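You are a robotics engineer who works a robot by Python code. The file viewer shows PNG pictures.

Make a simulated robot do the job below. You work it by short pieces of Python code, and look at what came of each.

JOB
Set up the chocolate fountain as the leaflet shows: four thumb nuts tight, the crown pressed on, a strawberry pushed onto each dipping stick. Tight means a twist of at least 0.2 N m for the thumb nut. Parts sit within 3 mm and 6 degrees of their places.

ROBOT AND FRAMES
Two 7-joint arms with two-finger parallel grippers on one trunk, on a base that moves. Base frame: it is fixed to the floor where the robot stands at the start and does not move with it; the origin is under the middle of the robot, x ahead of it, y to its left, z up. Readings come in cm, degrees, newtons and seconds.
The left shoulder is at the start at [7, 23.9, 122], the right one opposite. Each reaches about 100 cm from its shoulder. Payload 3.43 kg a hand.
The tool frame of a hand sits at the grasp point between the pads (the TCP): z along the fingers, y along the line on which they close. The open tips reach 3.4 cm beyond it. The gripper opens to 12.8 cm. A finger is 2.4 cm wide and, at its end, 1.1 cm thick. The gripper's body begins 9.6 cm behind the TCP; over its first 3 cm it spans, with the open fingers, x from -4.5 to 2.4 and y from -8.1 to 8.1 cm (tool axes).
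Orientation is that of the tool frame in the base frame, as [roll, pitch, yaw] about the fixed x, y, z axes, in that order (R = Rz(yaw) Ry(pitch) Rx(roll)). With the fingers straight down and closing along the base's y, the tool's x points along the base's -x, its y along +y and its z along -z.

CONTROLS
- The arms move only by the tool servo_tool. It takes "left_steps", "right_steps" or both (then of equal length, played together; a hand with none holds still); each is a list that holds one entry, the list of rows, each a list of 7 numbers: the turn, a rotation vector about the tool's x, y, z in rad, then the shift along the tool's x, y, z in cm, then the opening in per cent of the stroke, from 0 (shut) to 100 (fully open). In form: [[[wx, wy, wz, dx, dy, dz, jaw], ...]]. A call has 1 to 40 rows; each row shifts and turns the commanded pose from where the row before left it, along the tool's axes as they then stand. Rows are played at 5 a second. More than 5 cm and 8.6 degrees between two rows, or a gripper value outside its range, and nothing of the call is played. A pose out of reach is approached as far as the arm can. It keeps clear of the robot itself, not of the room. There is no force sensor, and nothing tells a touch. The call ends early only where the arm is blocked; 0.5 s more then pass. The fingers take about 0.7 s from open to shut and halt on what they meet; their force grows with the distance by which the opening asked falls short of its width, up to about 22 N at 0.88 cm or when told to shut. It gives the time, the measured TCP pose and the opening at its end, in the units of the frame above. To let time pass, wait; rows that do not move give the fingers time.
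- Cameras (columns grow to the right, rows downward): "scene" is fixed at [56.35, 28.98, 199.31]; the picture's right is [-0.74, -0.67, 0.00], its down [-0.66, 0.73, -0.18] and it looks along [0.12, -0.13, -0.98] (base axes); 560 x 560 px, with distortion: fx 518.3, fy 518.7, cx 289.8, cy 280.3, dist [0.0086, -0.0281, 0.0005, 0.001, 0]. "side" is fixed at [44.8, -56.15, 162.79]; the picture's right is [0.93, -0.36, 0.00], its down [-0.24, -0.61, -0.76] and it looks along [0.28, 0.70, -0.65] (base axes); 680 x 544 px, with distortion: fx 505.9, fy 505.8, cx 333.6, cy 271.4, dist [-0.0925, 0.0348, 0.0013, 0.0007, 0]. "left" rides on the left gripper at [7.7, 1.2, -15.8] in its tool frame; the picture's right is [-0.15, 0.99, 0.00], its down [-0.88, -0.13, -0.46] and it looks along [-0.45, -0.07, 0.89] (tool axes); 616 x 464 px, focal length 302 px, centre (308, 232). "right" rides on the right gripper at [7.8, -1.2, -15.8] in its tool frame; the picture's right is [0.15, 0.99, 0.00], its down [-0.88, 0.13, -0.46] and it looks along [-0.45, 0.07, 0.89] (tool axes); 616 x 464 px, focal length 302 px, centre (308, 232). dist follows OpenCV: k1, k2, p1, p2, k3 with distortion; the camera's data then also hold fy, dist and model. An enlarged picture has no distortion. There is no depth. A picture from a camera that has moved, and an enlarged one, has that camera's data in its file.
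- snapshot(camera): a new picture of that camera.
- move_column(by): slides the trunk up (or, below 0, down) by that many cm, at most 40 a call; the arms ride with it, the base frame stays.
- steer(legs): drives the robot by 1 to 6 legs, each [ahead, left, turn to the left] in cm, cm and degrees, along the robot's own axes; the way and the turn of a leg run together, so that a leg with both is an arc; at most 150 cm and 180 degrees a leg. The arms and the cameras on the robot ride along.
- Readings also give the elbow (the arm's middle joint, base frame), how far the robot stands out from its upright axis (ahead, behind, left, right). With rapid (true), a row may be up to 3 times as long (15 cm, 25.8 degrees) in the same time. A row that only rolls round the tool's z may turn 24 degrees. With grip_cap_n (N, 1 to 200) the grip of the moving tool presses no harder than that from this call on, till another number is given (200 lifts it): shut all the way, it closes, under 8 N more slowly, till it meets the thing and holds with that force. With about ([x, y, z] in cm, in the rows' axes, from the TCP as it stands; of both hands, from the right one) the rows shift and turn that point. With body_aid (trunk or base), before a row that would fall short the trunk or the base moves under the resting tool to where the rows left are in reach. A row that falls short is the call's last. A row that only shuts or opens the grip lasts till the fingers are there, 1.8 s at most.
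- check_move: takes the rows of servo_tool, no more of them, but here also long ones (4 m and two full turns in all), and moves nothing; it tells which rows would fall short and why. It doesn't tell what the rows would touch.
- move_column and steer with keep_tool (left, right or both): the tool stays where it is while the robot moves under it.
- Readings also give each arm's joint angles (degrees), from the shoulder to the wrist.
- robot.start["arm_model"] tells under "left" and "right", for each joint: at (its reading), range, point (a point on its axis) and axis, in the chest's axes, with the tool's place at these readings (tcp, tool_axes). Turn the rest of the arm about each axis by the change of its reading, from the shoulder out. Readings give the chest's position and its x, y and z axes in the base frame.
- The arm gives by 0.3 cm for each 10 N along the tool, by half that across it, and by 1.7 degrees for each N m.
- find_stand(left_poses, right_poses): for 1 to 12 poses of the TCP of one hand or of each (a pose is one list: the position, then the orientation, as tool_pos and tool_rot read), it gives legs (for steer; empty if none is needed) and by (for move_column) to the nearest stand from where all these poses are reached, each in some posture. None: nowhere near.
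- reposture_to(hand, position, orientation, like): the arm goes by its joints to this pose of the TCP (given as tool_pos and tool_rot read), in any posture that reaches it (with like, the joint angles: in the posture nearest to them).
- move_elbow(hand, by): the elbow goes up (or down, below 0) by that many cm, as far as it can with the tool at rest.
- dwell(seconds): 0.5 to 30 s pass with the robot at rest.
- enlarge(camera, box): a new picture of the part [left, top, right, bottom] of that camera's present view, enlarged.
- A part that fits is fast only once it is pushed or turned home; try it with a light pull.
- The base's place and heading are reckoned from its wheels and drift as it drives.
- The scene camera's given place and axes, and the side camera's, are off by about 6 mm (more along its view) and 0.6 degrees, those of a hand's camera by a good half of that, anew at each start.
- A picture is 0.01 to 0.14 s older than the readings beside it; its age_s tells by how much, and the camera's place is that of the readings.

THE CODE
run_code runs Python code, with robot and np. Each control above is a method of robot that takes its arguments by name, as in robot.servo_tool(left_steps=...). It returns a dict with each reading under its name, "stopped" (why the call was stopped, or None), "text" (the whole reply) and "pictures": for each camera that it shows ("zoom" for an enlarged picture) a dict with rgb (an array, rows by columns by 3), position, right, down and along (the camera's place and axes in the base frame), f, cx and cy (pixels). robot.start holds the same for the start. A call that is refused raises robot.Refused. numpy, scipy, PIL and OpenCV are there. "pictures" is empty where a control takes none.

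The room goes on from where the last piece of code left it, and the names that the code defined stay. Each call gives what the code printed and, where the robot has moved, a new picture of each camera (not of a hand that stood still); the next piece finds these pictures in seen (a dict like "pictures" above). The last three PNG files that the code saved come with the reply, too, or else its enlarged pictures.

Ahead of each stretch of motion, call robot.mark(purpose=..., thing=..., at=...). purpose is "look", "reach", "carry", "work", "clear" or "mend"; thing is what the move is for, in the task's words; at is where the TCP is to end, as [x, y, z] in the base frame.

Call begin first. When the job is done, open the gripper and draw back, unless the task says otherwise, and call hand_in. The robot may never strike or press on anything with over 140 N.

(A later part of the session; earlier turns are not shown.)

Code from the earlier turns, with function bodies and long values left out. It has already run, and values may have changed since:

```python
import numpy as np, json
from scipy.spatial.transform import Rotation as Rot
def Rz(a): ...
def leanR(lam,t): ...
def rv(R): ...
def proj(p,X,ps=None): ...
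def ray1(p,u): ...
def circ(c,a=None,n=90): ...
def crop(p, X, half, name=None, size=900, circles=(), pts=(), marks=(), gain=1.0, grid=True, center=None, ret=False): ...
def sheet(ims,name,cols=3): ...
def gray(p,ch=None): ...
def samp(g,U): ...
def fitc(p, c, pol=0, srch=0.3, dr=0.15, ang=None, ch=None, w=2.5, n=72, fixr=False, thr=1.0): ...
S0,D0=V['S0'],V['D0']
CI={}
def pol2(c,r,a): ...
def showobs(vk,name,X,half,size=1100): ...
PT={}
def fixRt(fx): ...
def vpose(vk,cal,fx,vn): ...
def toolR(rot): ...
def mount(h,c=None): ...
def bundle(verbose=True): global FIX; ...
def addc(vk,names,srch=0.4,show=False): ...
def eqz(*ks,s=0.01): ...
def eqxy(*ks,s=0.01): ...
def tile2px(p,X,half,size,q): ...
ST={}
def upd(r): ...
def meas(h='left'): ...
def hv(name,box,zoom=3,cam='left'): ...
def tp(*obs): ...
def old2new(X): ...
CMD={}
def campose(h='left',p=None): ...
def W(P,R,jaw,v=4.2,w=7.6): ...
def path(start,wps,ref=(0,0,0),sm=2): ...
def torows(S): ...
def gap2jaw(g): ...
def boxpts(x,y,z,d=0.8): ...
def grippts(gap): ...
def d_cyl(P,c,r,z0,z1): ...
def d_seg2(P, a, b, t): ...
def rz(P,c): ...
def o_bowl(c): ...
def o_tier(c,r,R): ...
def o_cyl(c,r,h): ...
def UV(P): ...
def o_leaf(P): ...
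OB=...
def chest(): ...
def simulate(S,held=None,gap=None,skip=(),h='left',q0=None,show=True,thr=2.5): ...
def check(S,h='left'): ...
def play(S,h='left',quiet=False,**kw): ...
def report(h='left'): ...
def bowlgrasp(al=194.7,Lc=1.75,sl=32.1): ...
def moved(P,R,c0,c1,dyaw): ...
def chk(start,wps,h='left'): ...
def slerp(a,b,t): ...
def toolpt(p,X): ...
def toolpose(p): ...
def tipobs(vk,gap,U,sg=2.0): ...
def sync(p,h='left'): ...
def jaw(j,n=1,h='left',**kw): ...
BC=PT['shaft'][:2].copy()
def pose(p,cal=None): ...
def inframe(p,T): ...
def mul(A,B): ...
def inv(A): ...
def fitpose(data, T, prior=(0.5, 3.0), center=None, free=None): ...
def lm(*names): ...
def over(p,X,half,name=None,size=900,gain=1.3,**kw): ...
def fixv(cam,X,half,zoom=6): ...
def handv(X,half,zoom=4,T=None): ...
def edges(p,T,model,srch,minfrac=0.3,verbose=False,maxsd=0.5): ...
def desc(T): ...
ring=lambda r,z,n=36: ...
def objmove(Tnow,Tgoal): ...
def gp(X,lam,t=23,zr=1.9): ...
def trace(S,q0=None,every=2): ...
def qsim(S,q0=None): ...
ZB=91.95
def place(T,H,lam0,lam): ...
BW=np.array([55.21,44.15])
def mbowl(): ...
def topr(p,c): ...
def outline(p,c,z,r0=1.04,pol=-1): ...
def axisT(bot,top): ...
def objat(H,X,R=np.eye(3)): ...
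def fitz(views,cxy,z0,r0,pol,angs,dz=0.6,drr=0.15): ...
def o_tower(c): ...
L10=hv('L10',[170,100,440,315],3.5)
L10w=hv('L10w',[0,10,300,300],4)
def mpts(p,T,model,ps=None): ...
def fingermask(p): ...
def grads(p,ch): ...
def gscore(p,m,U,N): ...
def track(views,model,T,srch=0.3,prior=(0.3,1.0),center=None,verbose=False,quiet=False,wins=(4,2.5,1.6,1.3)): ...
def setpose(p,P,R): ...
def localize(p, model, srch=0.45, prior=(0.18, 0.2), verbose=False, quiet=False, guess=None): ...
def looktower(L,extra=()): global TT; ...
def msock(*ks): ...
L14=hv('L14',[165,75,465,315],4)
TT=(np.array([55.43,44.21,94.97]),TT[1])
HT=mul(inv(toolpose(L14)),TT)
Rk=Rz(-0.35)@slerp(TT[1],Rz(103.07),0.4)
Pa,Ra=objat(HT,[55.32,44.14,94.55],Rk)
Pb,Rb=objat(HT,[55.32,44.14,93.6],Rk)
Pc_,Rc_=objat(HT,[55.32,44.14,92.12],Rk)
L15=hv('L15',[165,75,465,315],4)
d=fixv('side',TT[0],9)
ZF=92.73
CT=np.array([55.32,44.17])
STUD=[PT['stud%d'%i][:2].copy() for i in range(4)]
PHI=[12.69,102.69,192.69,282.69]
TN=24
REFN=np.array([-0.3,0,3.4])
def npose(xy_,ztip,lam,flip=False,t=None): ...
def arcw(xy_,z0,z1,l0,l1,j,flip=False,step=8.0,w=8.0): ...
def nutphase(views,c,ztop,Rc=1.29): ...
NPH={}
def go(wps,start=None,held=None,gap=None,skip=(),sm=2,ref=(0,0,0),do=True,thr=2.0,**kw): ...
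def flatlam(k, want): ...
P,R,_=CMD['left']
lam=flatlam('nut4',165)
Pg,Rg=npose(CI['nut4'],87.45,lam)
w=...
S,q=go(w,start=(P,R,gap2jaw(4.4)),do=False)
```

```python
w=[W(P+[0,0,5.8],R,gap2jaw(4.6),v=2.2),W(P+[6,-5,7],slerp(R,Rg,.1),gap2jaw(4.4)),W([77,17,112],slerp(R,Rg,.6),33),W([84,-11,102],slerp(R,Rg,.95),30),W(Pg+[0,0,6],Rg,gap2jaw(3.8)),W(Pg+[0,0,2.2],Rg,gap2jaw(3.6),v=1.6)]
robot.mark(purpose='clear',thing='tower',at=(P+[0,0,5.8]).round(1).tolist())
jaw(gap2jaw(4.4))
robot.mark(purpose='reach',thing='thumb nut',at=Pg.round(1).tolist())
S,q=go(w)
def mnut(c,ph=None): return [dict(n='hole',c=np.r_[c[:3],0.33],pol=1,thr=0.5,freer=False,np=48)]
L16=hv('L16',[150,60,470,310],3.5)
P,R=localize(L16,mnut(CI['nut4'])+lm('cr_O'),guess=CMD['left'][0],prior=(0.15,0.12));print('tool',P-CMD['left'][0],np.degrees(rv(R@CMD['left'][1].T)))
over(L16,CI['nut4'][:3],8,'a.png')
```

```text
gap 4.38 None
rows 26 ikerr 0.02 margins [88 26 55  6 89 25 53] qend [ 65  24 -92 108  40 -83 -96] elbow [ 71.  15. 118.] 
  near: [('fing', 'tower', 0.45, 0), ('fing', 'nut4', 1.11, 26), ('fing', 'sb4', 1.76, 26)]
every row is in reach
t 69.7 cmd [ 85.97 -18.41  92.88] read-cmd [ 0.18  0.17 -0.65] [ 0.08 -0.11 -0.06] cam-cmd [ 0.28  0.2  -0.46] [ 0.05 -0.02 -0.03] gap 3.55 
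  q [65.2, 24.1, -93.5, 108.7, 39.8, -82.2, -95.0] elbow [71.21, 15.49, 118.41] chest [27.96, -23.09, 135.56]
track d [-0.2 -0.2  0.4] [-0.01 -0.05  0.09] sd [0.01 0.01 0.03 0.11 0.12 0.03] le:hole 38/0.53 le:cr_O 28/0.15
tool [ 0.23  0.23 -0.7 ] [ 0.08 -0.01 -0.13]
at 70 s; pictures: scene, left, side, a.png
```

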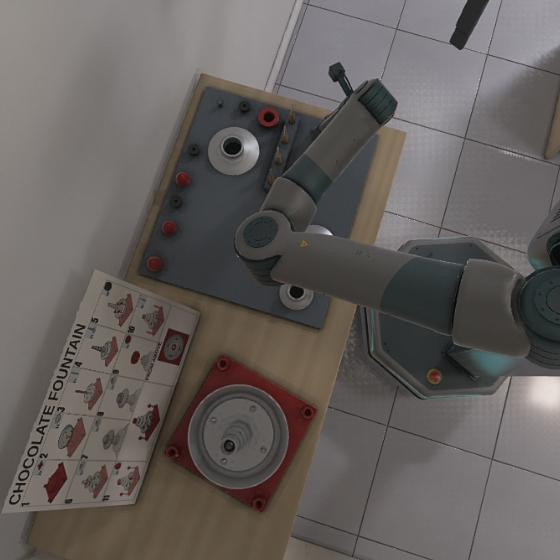

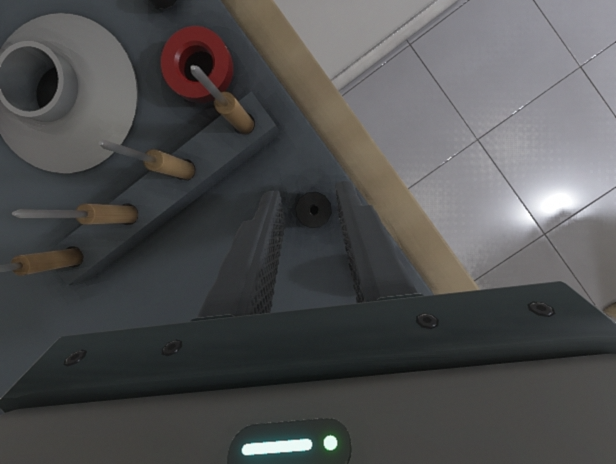

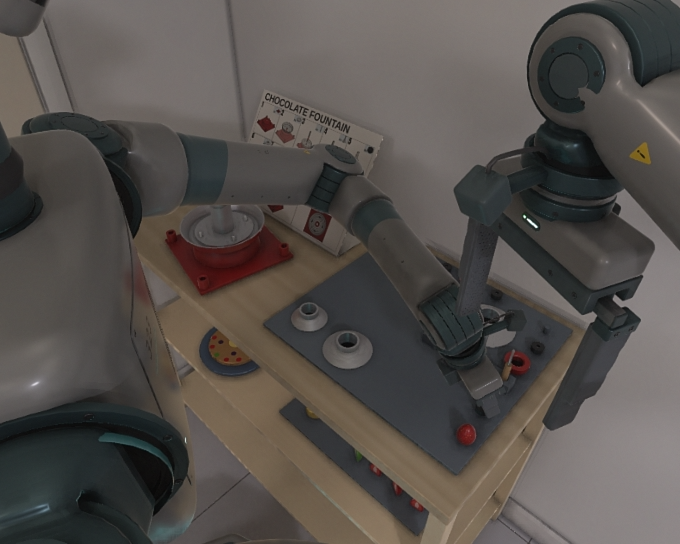

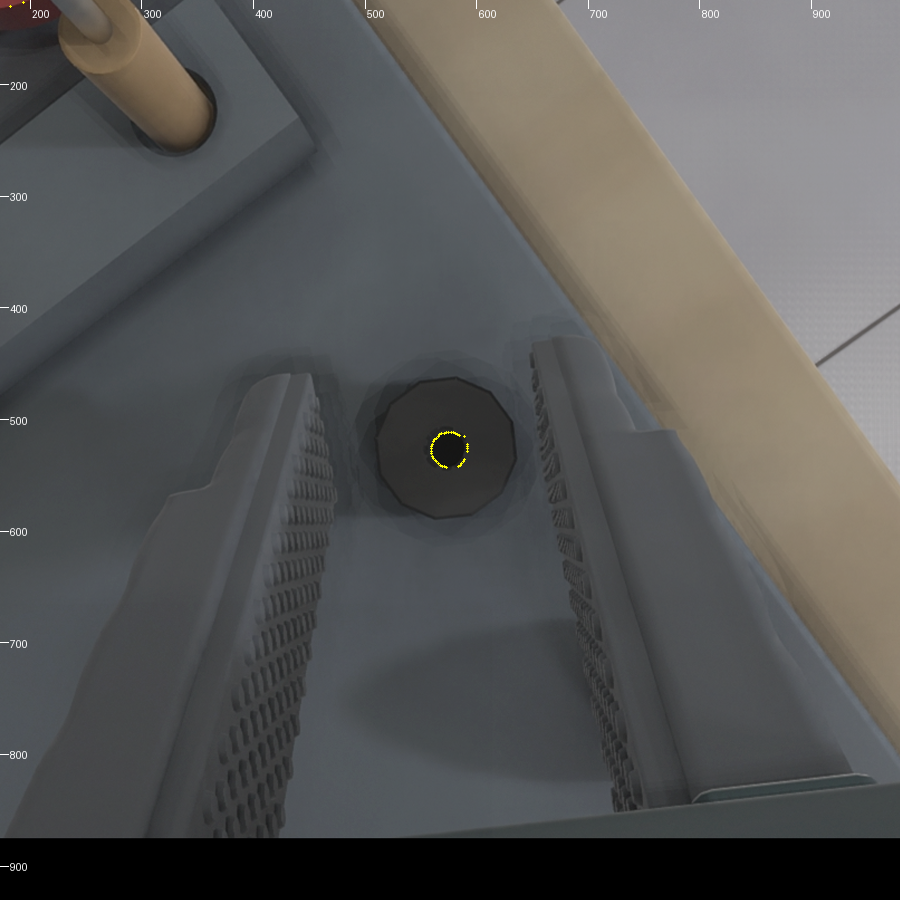

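```python
def mcirc(m,a,dr=0):
    c=np.array(m['c'],float);a=np.asarray(a,float);r=np.full(len(a),c[3])
    if 'poly' in m: r=c[3]*np.cos(np.radians(15))/np.cos(np.radians((a-m['poly'])%30-15))
    r=r+dr;return np.c_[c[0]+r*np.cos(np.radians(a)),c[1]+r*np.sin(np.radians(a)),np.full(len(a),c[2])]
def mpts(p,T,model,ps=None):
    o,R=pose(p) if ps is None else ps;ps=(T[1].T@(o-T[0]),T[1].T@R);out=[];hh,ww=p['rgb'].shape[:2]
    for m in model:
        if 'cams' in m and p['cam'] not in m['cams']: continue
        c=np.array(m['c'],float);n=m.get('np',120 if c[3]>3 else (60 if c[3]>.7 else 32));ang=m.get('ang')
        if callable(ang): ang=ang(ps[0])
        a=np.linspace(0,360,n,endpoint=False) if ang is None else np.concatenate([np.linspace(x,y,max(4,int(n*(y-x)/360))) for x,y in ang])
        if 'poly' in m: a=(m['poly']+30*np.arange(12)[:,None]+np.array([4,9.5,15,20.5,26])).ravel()
        X=mcirc(m,a)
        if ((X-ps[0])@ps[1][:,2]).min()<3: continue
        U=proj(p,X,ps);Tn=proj(p,mcirc(m,a+0.5),ps)-U;N=np.c_[Tn[:,1],-Tn[:,0]];N/=np.linalg.norm(N,axis=1)[:,None]
        O=proj(p,mcirc(m,a,0.01),ps)-U;N*=np.sign((N*O).sum(1))[:,None]
        ok=(U[:,0]>6)&(U[:,0]<ww-6)&(U[:,1]>6)&(U[:,1]<hh-6)
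        if p['cam']=='left' and not m.get('nomask'): ok&=~fingermask(p)[np.clip(U[:,1].astype(int),0,hh-1),np.clip(U[:,0].astype(int),0,ww-1)]
        if ok.sum()>=6: out.append((m,X[ok],U[ok],N[ok]))
    return out
def mnut(c,ph=None,R_=1.3): return [dict(n='hole',c=np.r_[c[:3],0.335],pol=1,thr=0.4,freer=True,np=40)]+([] if ph is None else [dict(n='poly',c=np.r_[c[:3],R_],poly=ph,pol=1,thr=0.5)])
L16=hv('L16',[0,5,400,290],4)
P,R=localize(L16,mnut(CI['nut4'])+lm('cr_O','tL_I','tL_B'),prior=(0.15,0.12));print('tool',P-CMD['left'][0],np.degrees(rv(R@CMD['left'][1].T)))
T=track([L16],mnut([0,0,0],0),(CI['nut4'][:3],Rz(NPH['nut4'])),srch=0.05,prior=([.1,.1,1],[.01,.01,5]));print(desc(T))
print(fitc(L16,CI['nut4'],1,srch=0.05,dr=0.05,thr=0.3)[::2])
RAW={};_play0=play
def play(S,h='left',quiet=False,**kw):
    rows=torows(S);n=int(np.ceil(len(rows)/40));m=int(np.ceil(len(rows)/n));D=inv(S[0][:2]);R0=RAW[h]
    for i in range(0,len(rows),m):
        r=upd(robot.servo_tool(**{h+'_steps':[rows[i:i+m]]},**kw));CMD[h]=S[min(i+m,len(rows))];RAW[h]=mul(R0,mul(D,CMD[h][:2]))
        if r['stopped']: print('STOPPED',r['text']);raise RuntimeError('stopped')
    if not quiet: report(h)
    return r
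def unsync(h='left'): CMD[h]=(*RAW[h],CMD[h][2]);return CMD[h]
RES=[]
def learn(p,k=0.3):
    P,R=toolpose(p);P0,R0=RAW['left'];e=P-P0;w=rv(R@R0.T);print('actual-raw',e,np.degrees(w));RES.append((P,R,e,np.degrees(w),np.array(ST['left_joint angles'])))
    RAW['left']=(P0+k*e,Rot.from_rotvec(k*w).as_matrix()@R0)
RAW['left']=toolpose(L16)
over(L16,CI['nut4'][:3],3,'a.png',size=600,gain=2);
```

```text
track d [-0.13 -0.09 -0.01] [-0.04 -0.05 -0.04] sd [0.01 0.   0.02 0.03 0.05 0.01] le:hole 20/0.19 le:cr_O 56/0.11 le:tL_I 52/0.30 le:tL_B 95/0.15
tool [ 0.18  0.15 -0.58] [ 0.11 -0.01 -0.  ]
track d [-0.    0.   -0.02] [ 0.   -0.   -0.85] sd [0.   0.   0.05 0.01 0.01 0.91] le:hole 21/0.12 le:poly 56/0.09
[ 87.08 -18.49  88.33] tilt [-0. -0.] yaw 10.15
(array([ 87.05, -18.53,  88.35,   0.3 ]), (72, 0.57))
at 70 s; pictures: a.png
```

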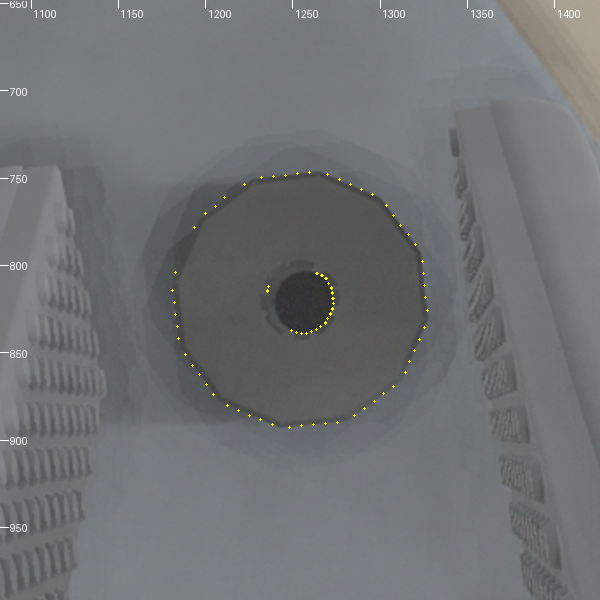

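```python
sync(L16);TN0=T
Pg,Rg=npose(T[0],87.5,175.2)
S=path(CMD['left'],[W(Pg,Rg,gap2jaw(3.2),v=0.7)]);simulate(S,thr=1);play(S)
jaw(0,2)
L17=hv('L17',[0,5,400,290],4)
P,R=localize(L17,lm('cr_O','tL_I','tL_B'),prior=(0.15,0.12));print('tool',P-CMD['left'][0],np.degrees(rv(R@CMD['left'][1].T)));learn(L17)
MN=mnut([0,0,0],0)
for m in MN:m['nomask']=False
TNt=track([L17],MN,TN0,srch=0.2,prior=([.2,.2,.05],[.01,.01,5]));print(desc(TNt))
HN=mul(inv((P,R)),TNt);print('nut top in tool',HN[0])
over(L17,TNt[0],3,'a.png',size=600,gain=2);
```

```text
sync [ 0.18  0.15 -0.58] [ 0.11 -0.01 -0.  ]
rows 5 ikerr 0.01 margins [105  47  53  36 124  33  76] qend [ 64  24 -94 107  39 -80 -96] elbow [ 71.  15. 118.] 
  near: [('fing', 'nut4', 0.21, 5), ('fing', 'tray', 0.37, 5), ('fing', 'sb4', 0.83, 5)]
t 71.1 cmd [ 85.97 -18.39  90.73] read-cmd [-0.18  0.03 -0.09] [ 0.19  0.08 -0.12] cam-cmd [0.   0.22 0.04] [ 0.12  0.02 -0.14] gap 3.3 
  q [64.1, 24.0, -94.4, 107.8, 38.5, -80.7, -95.6] elbow [70.66, 15.48, 117.89] chest [27.96, -23.09, 135.56]
gap 2.46 None
track d [-0.12 -0.02 -0.02] [-0.06 -0.03  0.  ] sd [0.01 0.01 0.03 0.06 0.07 0.04] le:cr_O 55/0.15 le:tL_I 28/0.19 le:tL_B 61/0.21
tool [-0.11  0.   -0.04] [ 0.22  0.16 -0.22]
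actual-raw [-0.11  0.   -0.04] [ 0.22  0.16 -0.22]
track d [ 0.04 -0.02  0.06] [ 0.   -0.   -0.51] sd [0.   0.   0.03 0.01 0.01 0.93] le:hole 18/0.19 le:poly 36/0.22
[ 87.12 -18.5   88.39] tilt [-0. -0.] yaw 9.64
nut top in tool [0.23 0.01 2.61]
at 72 s; pictures: scene, left, side, a.png
```

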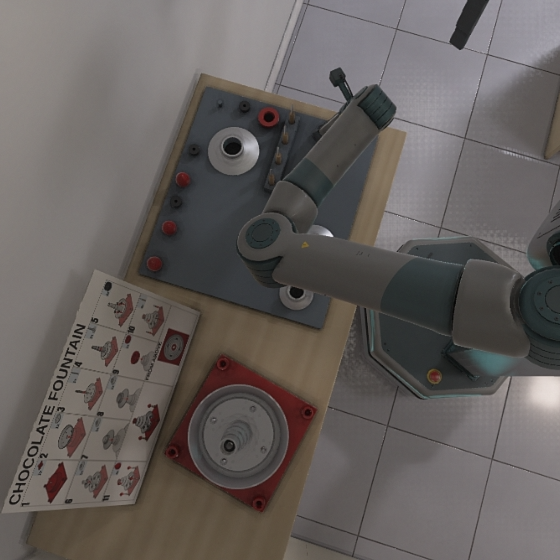

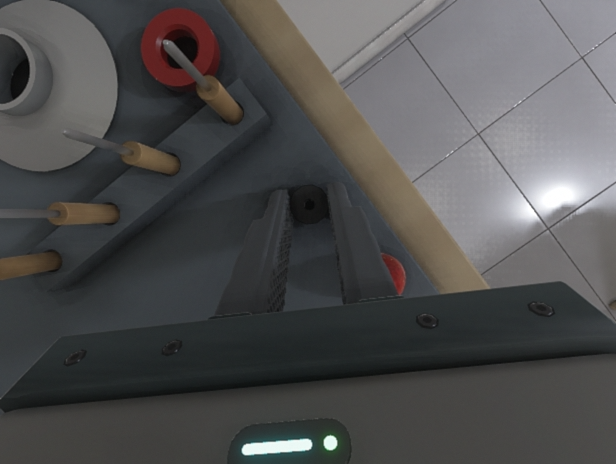

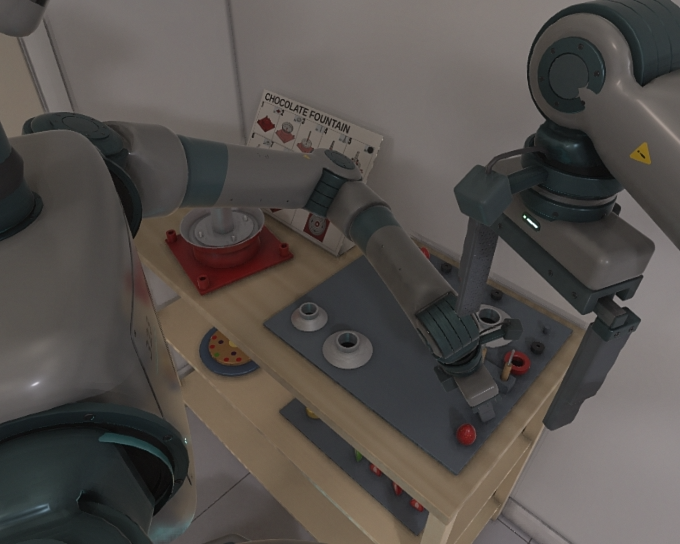

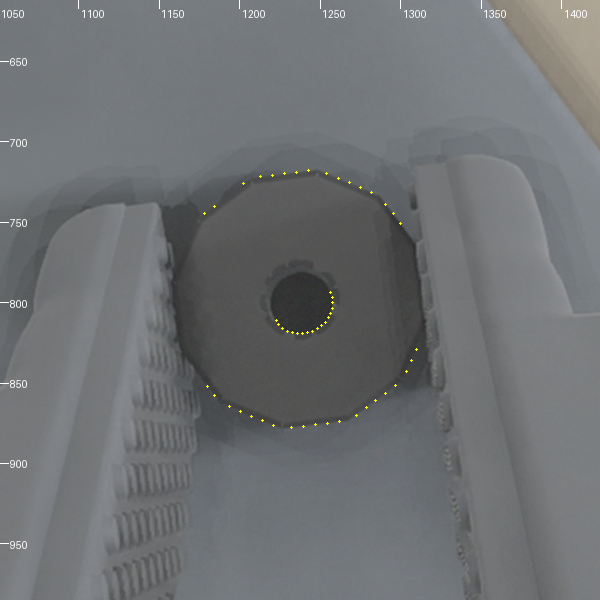

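```python
def lamof(R): return np.degrees(np.arctan2(-R[1,2],-R[0,2]))%360
def nutat(xy_,ztop,lam):
    # tool pose that holds the nut level with its top centre at (xy,ztop), leaning toward lam
    R0=HN[1].T;R=Rz(lam-lamof(R0))@R0;return np.r_[xy_[:2],ztop]-R@HN[0],R
heldN=lambda:np.vstack([ring(1.3,0,12),ring(1.3,-1.1,12),ring(.85,-1.6,10)])@HN[1].T+HN[0]
P,R,_=unsync();l0=PHI[3]+60
Pp,Rp=nutat(STUD[3],96.3,l0)
w=[W(P+[0,0,3],R,0,v=2),W(*nutat([82,-8],97,185),0),W(*nutat([77,14],99,235),0),W(*nutat([63,31],99.5,310),0),W(Pp+[0.5,-1,2.6],Rp,0,v=3),W(Pp+[0,0,1.5],Rp,0,v=1.5),W(Pp,Rp,0,v=0.8)]
robot.mark(purpose='carry',thing='thumb nut',at=Pp.round(1).tolist())
S,q=go(w,held=heldN(),gap=2.5,skip=['nut4'],ref=HN[0])
def mtower(): return [dict(n='fl',c=np.r_[CT,ZF,7.0],pol=0),dict(n='ttop',c=np.r_[CT,ZF+19.11,1.24],pol=0,cams=['scene','side'])]
L18=hv('L18',[130,60,520,320],4);d=fixv('side',np.r_[STUD[3],95],4)
sheet([over(L18,np.r_[STUD[3],95],10,size=800),over(d,np.r_[STUD[3],95],4,size=800)],'a.png')
```

```text
rows 31 ikerr 0.01 margins [102  47  53  12  80   8  76] qend [ 51  90 -77 110  83 -90   4] elbow [ 37.  44. 134.] 
  near: [('held', 'tray', 0.06, 0), ('fing', 'tray', 0.36, 0), ('held', 'stud3', 0.78, 31), ('fing', 'tower', 0.8, 30), ('fing', 'sb4', 0.9, 0), ('fing', 'bowl', 1.37, 31), ('fing', 'stud3', 1.5, 31), ('held', 'tower', 1.98, 31)]
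every row is in reach
t 79.2 cmd [57.79 38.09 98.6 ] read-cmd [0.07 0.02 0.04] [-0.1 -0.1  0. ] cam-cmd [ 0.    0.02 -0.08] [-0.01 -0.   -0.12] gap 2.46 
  q [47.9, 90.1, -74.2, 110.7, 82.2, -89.1, 4.2] elbow [37.31, 43.54, 134.77] chest [27.94, -22.77, 136.05]
at 79 s; pictures: scene, left, side, a.png
```

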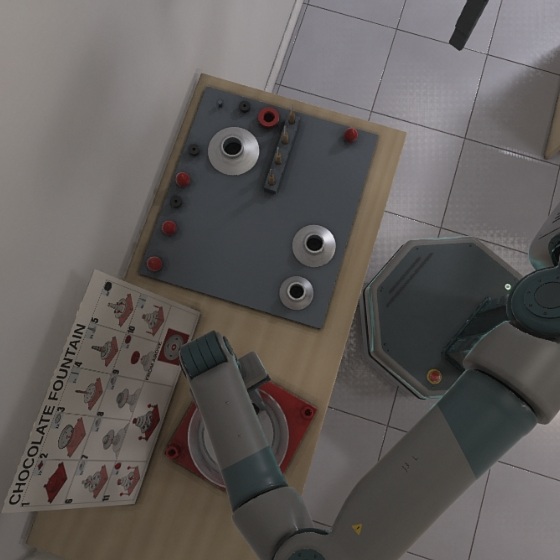

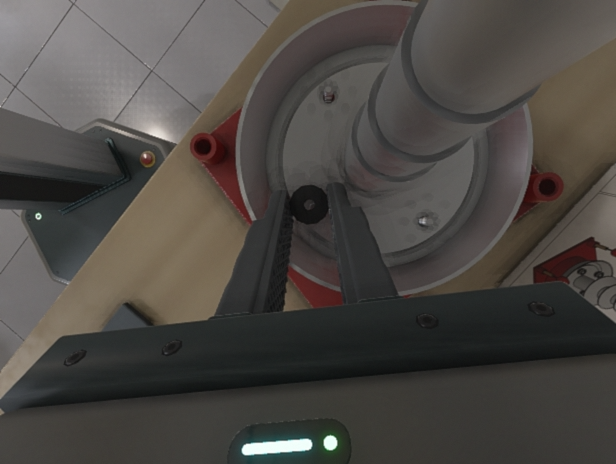

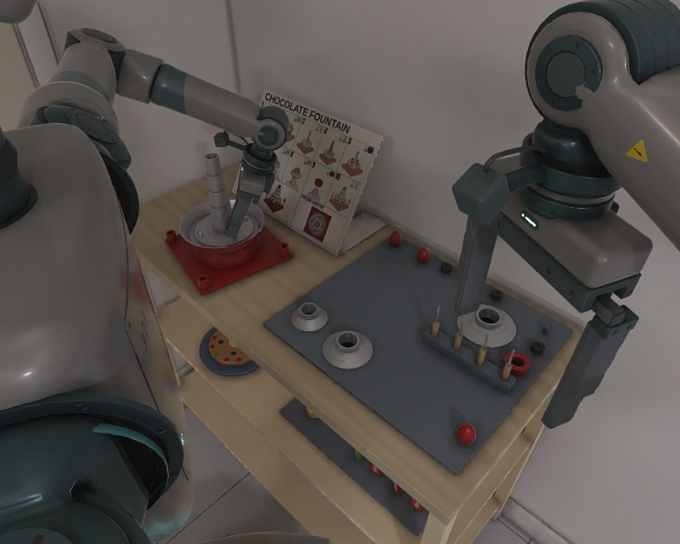

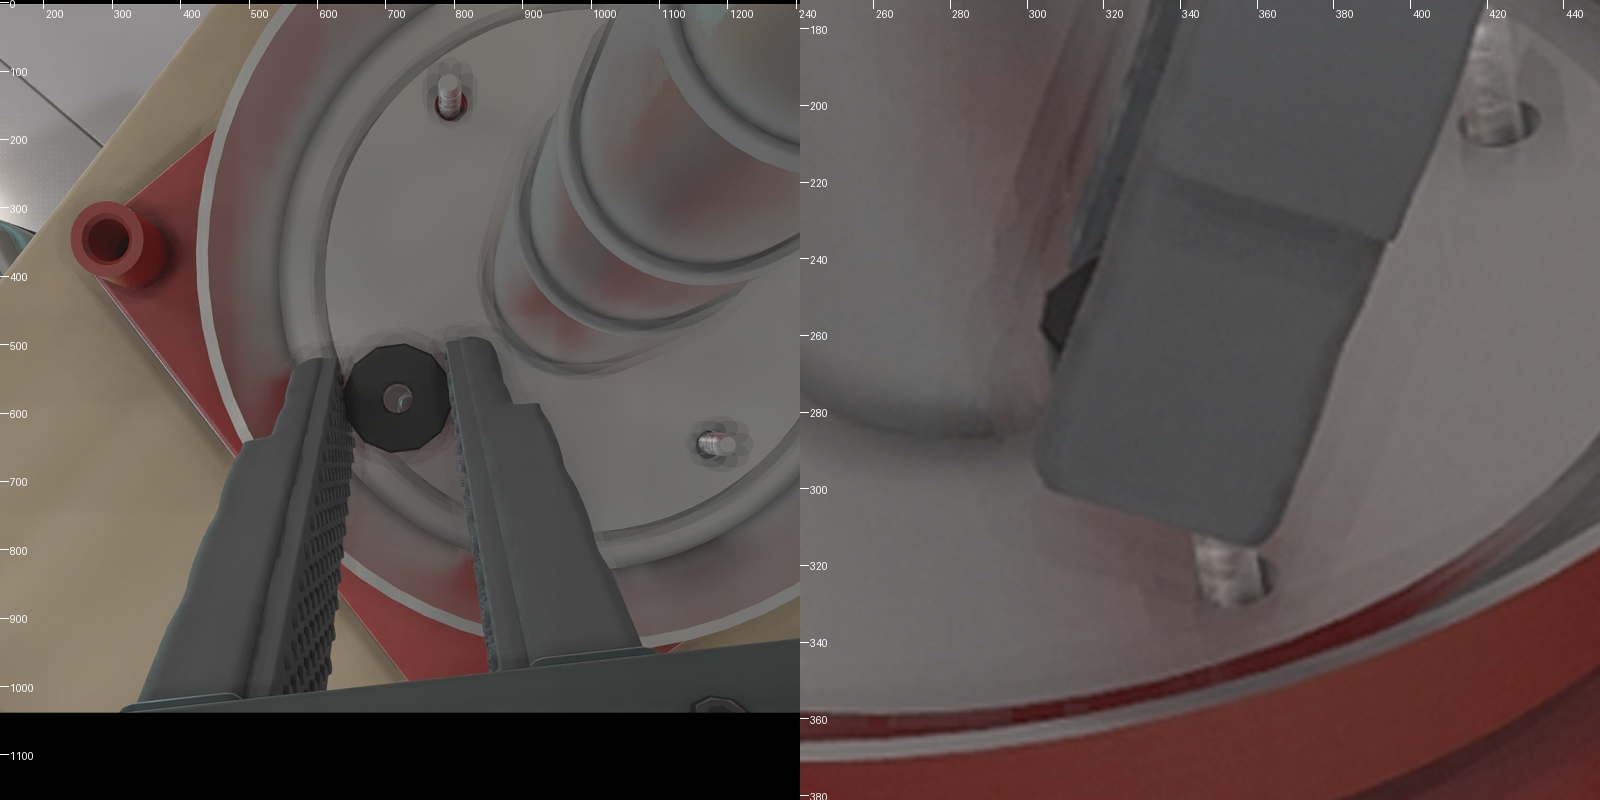

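```python
def mstud(*ii): return [dict(n='st%d'%i,c=np.r_[STUD[i],94.1,0.2],pol=0,thr=0.5,freer=True,np=20,sg=1.0) for i in ii]
def mbase(): return mbowl()+msock('sockFL','sockNR','sockFR','sockNL')
L18=hv('L18',[130,10,575,300],4)
P,R=localize(L18,mbase(),guess=CMD['left'][0]);learn(L18)
Tn=track([L18],MN[1:],mul((P,R),HN),srch=0.1,prior=([.1,.1,.1],[.01,.01,3]));print(desc(Tn),'stud',STUD[3]);print('in tool',mul(inv((P,R)),Tn)[0],HN[0])
Z6=hv('Z6',[262,165,362,240],6);Z6['_ps']=L18['_ps']
sheet([crop(Z6,np.r_[STUD[3],94.1],0.8,size=500,gain=1.8,circles=[np.r_[STUD[3],94.1,.2],np.r_[Tn[0][:2],Tn[0][2]-1.6,.33]]),crop(L18,np.r_[STUD[0],94.1],1,size=500,gain=1.3,circles=[np.r_[STUD[0],94.1,.2]]),crop(L18,np.r_[STUD[2],94.1],1,size=500,gain=1.3,circles=[np.r_[STUD[2],94.1,.2]])],'a.png')
```

```text
track d [0.08 0.03 0.05] [ 0.09 -0.01 -0.14] sd [0.02 0.01 0.01 0.07 0.1  0.02] le:rim 67/0.17 le:rimI 66/0.29 le:FL 43/0.16 le:FLi 36/0.75 le:NR 49/0.32 le:NRi 40/0.60
actual-raw [-0.15 -0.08 -0.08] [-0.15 -0.04  0.08]
track d [ 0.   -0.01  0.01] [-0.   0.   0.1] sd [0.   0.   0.04 0.01 0.01 0.84] le:poly 41/0.08
[56.44 38.39 96.24] tilt [-0.04  0.15] yaw 177.05 stud [56.58 38.49]
in tool [0.23 0.01 2.6 ] [0.23 0.01 2.61]
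at 79 s; pictures: a.png
```

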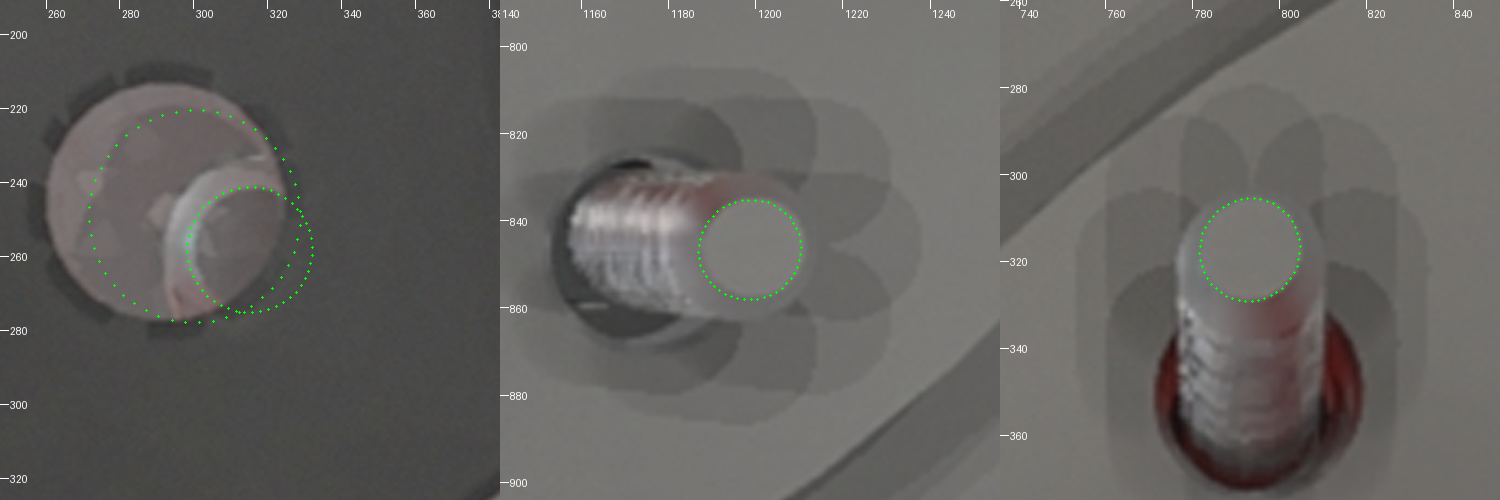

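```python
sync(L18);HN=mul(inv(toolpose(L18)),Tn)
P,R,_=CMD['left']
S=path(CMD['left'],[W(P+np.r_[STUD[3]-Tn[0][:2],-0.3],R,0,v=0.2)],sm=1);play(S)
def looknut(name,i,held=True,box=(130,10,575,300),img=True):
    global Tn
    L=hv(name,box,3.5)
    P,R=localize(L,mbase(),guess=CMD['left'][0],quiet=True);print('tool-cmd',P-CMD['left'][0],np.degrees(rv(R@CMD['left'][1].T)),'lam %.1f'%lamof(R))
    Z=hv(name+'z',[262,165,362,240],6);Z['_ps']=L['_ps']
    T0=mul((P,R),HN) if held else Tn
    Tn=track([Z],MN[1:],T0,srch=0.2,prior=([.2,.2,.3],[.01,.01,8]));print('nut',desc(Tn),'off',Tn[0][:2]-STUD[i]);print('in tool',mul(inv((P,R)),Tn)[0],HN[0])
    if img: sheet([over(L,np.r_[STUD[i],94],9,size=600),over(Z,Tn[0],2,size=600,gain=1.8,circles=[np.r_[STUD[i],94.1,.2]])],'a.png')
    return L
L19=looknut('L19',3)
```

```text
sync [-0.15 -0.08 -0.08] [-0.15 -0.04  0.08]
t 80.1 cmd [57.78 38.11 98.22] read-cmd [ 0.13 -0.02  0.1 ] [ 0.05 -0.06 -0.08] cam-cmd [ 0.21 -0.02  0.11] [ 0.09  0.17 -0.06] gap 2.46 
  q [47.8, 89.8, -74.1, 110.2, 82.1, -89.1, 4.0] elbow [37.21, 43.96, 134.59] chest [27.94, -22.77, 136.05]
tool-cmd [ 0.04 -0.06  0.11] [-0.01  0.03 -0.01] lam 343.1
track d [0.   0.   0.04] [-0.    0.    0.06] sd [0.   0.   0.03 0.01 0.01 0.59] le:poly 43/0.10
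nut [56.63 38.43 96.08] tilt [-0.01  0.16] yaw 177.11 off [ 0.04 -0.06]
in tool [0.25 0.01 2.56] [0.23 0.01 2.6 ]
at 80 s; pictures: scene, side, a.png
```

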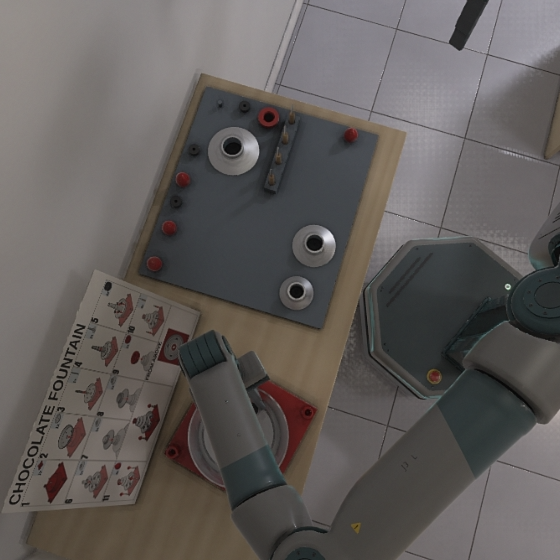

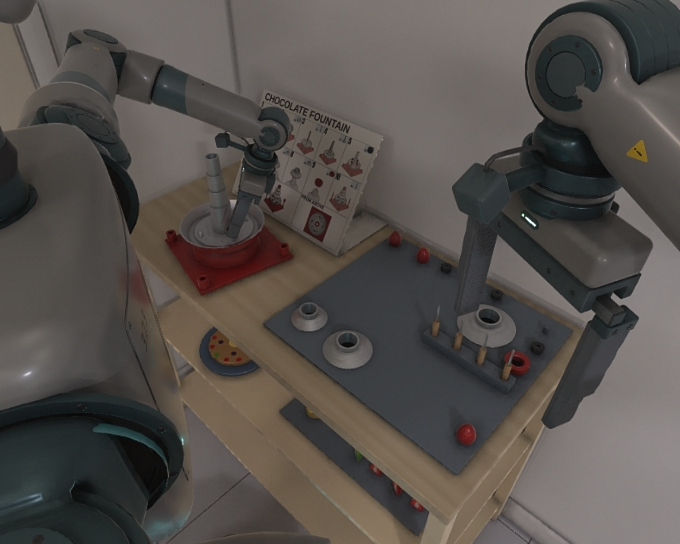

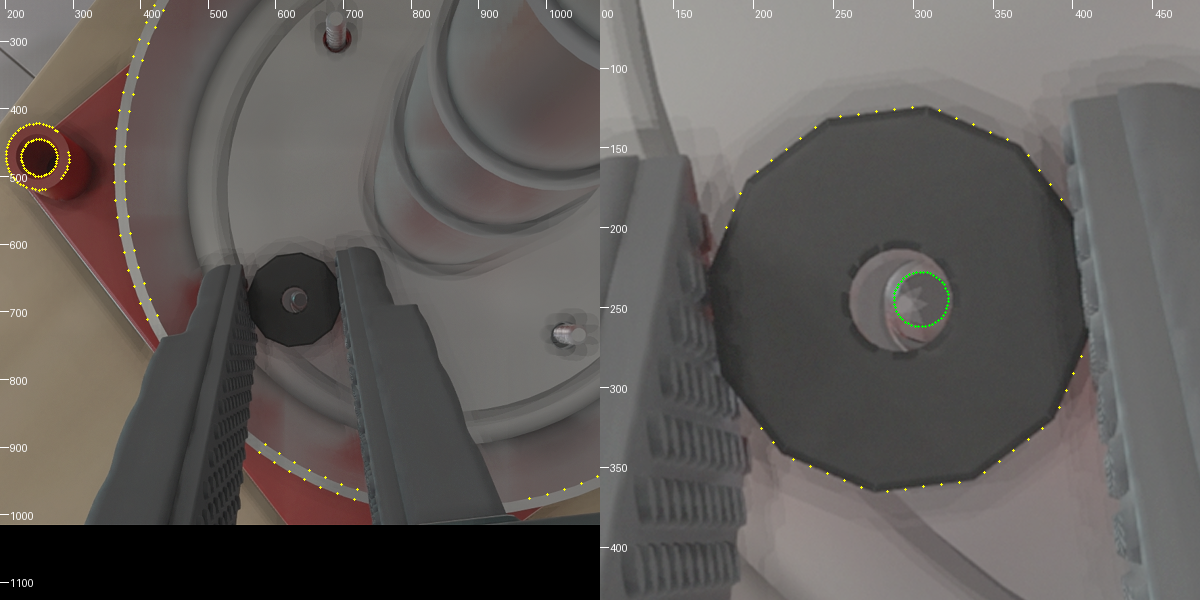

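```python
sync(L19);P,R,_=CMD['left']
S=path(CMD['left'],[W(P+[-0.03,0.05,-0.3],R,0,v=0.2),W(P+[-0.03,0.05,-0.85],R,0,v=0.2)],sm=1);play(S)
L20=looknut('L20',3)
```

```text
sync [ 0.04 -0.06  0.11] [-0.01  0.03 -0.01]
t 81.3 cmd [57.8  38.1  97.48] read-cmd [-0.03  0.01  0.44] [ 0.27  0.26 -0.32] cam-cmd [0.08 0.03 0.61] [ 0.3   0.11 -0.22] gap 2.46 
  q [47.4, 89.4, -74.4, 109.8, 81.8, -88.7, 4.0] elbow [37.63, 43.72, 134.47] chest [27.92, -22.93, 136.21]
tool-cmd [-0.05 -0.14  0.28] [0.09 0.54 0.07] lam 343.3
track d [ 0.   -0.    0.04] [0.   0.   0.09] sd [0.   0.   0.03 0.01 0.01 0.59] le:poly 43/0.10
nut [56.53 38.34 95.53] tilt [0.53 0.07] yaw 177.20 off [-0.06 -0.15]
in tool [0.25 0.01 2.56] [0.23 0.01 2.6 ]
at 81 s; pictures: scene, left, side, a.png
```

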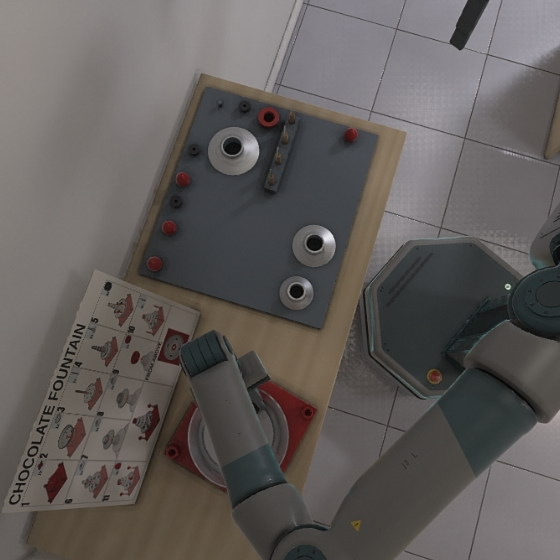

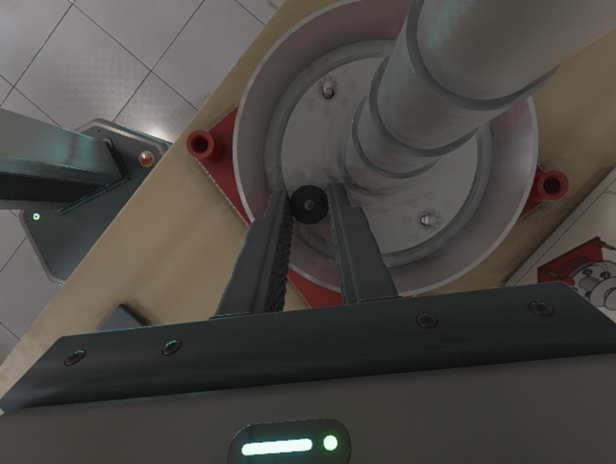

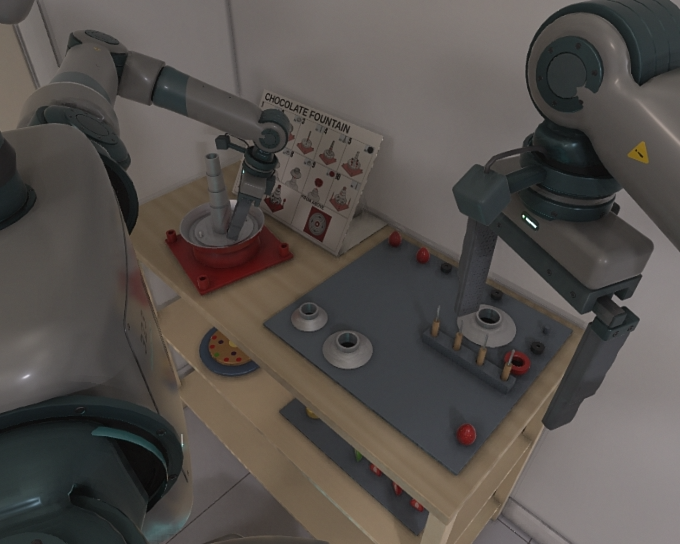

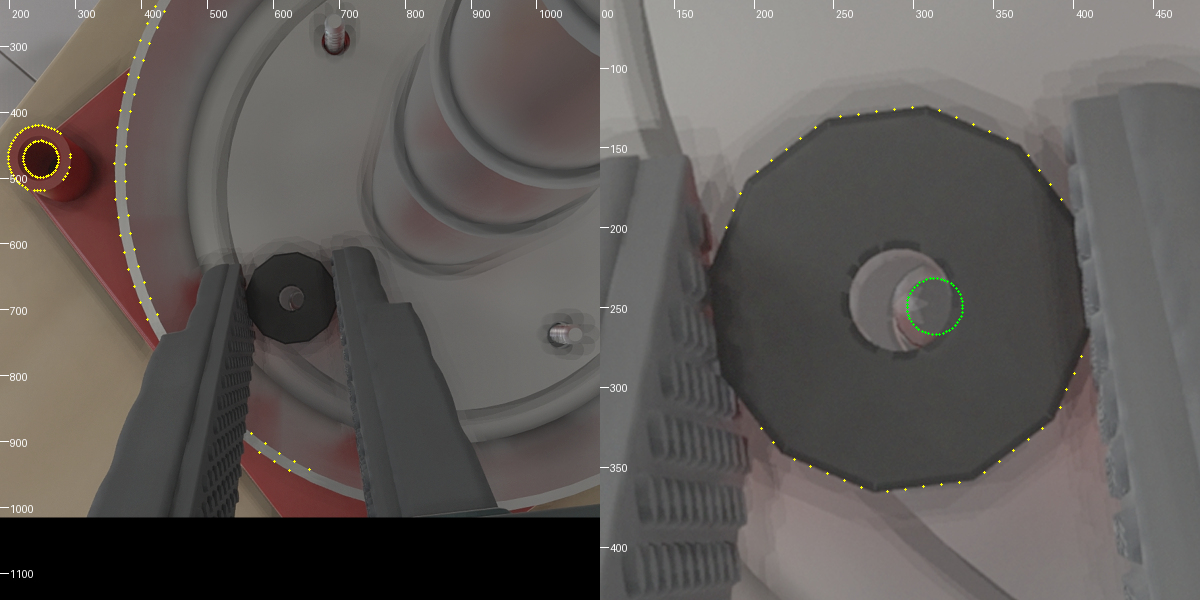

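```python
P,R,_=CMD['left']
S=path(CMD['left'],[W(P+[0.07,0.17,0.05],R,0,v=0.1)],sm=1);play(S)
L21=looknut('L21',3)
```

```text
t 82.0 cmd [57.87 38.27 97.53] read-cmd [-0.09 -0.15  0.37] [ 0.01  0.34 -0.09] cam-cmd [ 0.02 -0.14  0.55] [ 0.22  0.28 -0.13] gap 2.46 
  q [47.4, 89.3, -74.3, 109.5, 81.9, -88.8, 3.8] elbow [37.74, 43.93, 134.42] chest [27.89, -22.95, 136.19]
tool-cmd [-0.12 -0.29  0.22] [-0.04  0.62  0.12] lam 343.7
track d [ 0.   -0.01  0.06] [0.   0.   0.06] sd [0.   0.   0.03 0.01 0.01 0.58] le:poly 43/0.10
nut [56.52 38.35 95.54] tilt [0.62 0.21] yaw 177.23 off [-0.07 -0.14]
in tool [0.25 0.   2.54] [0.23 0.01 2.6 ]
at 82 s; pictures: scene, side, a.png
```

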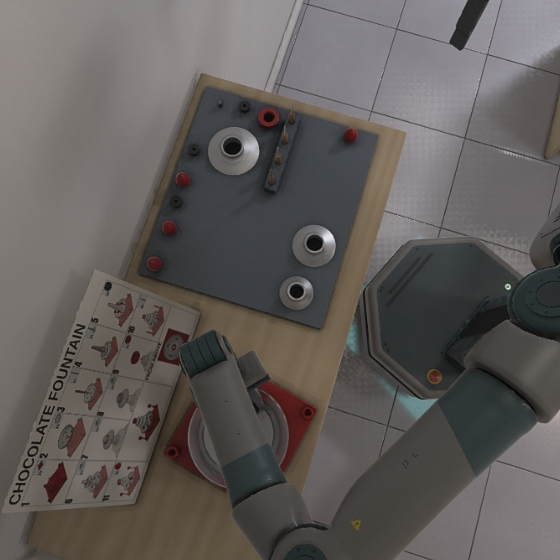

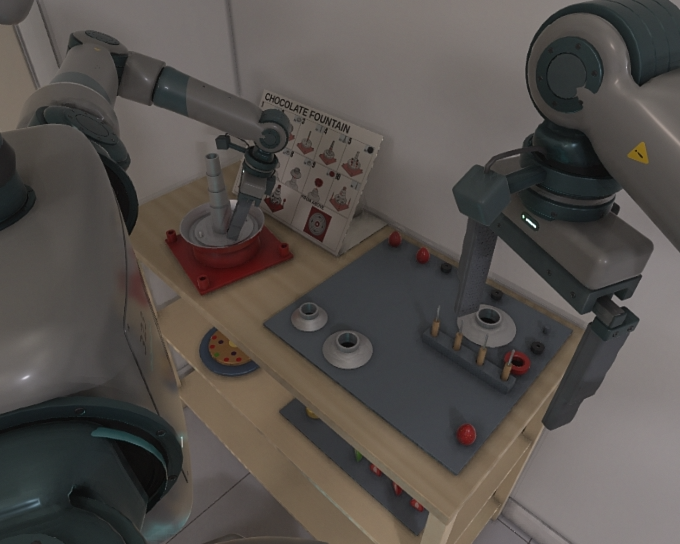

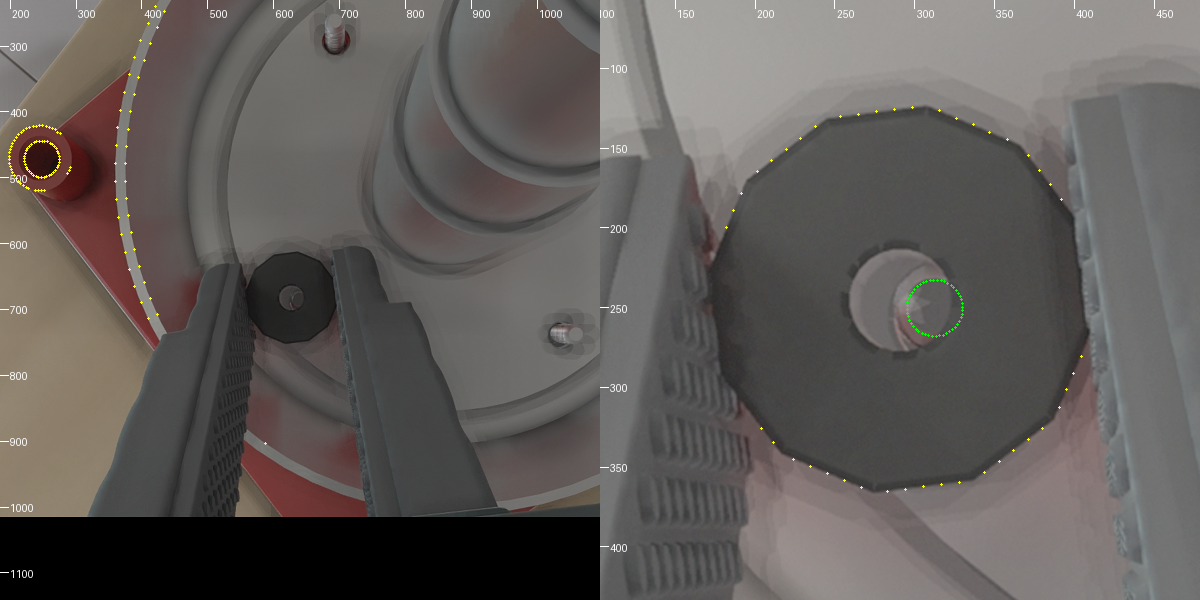

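```python
d=fixv('side',np.r_[58,40,106],15);s=fixv('scene',np.r_[57,40,100],10)
P,R=toolpose(L21)
sheet([crop(d,np.r_[58,40,106],15,size=900,gain=1.4),crop(s,np.r_[57,40,100],10,size=900,gain=1.4)],'a.png')
for k,X in grippts(2.46).items(): Xw=X@R.T+P;dd=OB['tower'](Xw);print(k,dd.min().round(2),X[dd.argmin()],Xw[dd.argmin()])
crop(L21,np.r_[56,41,96],5,'b.png',size=900,gain=1.4);
```

```text
fing 0.92 [1.2  2.33 3.4 ] [56.06 40.93 95.12]
body 3.98 [ 2.6   4.67 -9.6 ] [ 60.7   42.04 107.52]
cam 3.49 [  8.4    2.74 -14.88] [ 57.18  41.22 114.74]
at 82 s; pictures: a.png, b.png
```

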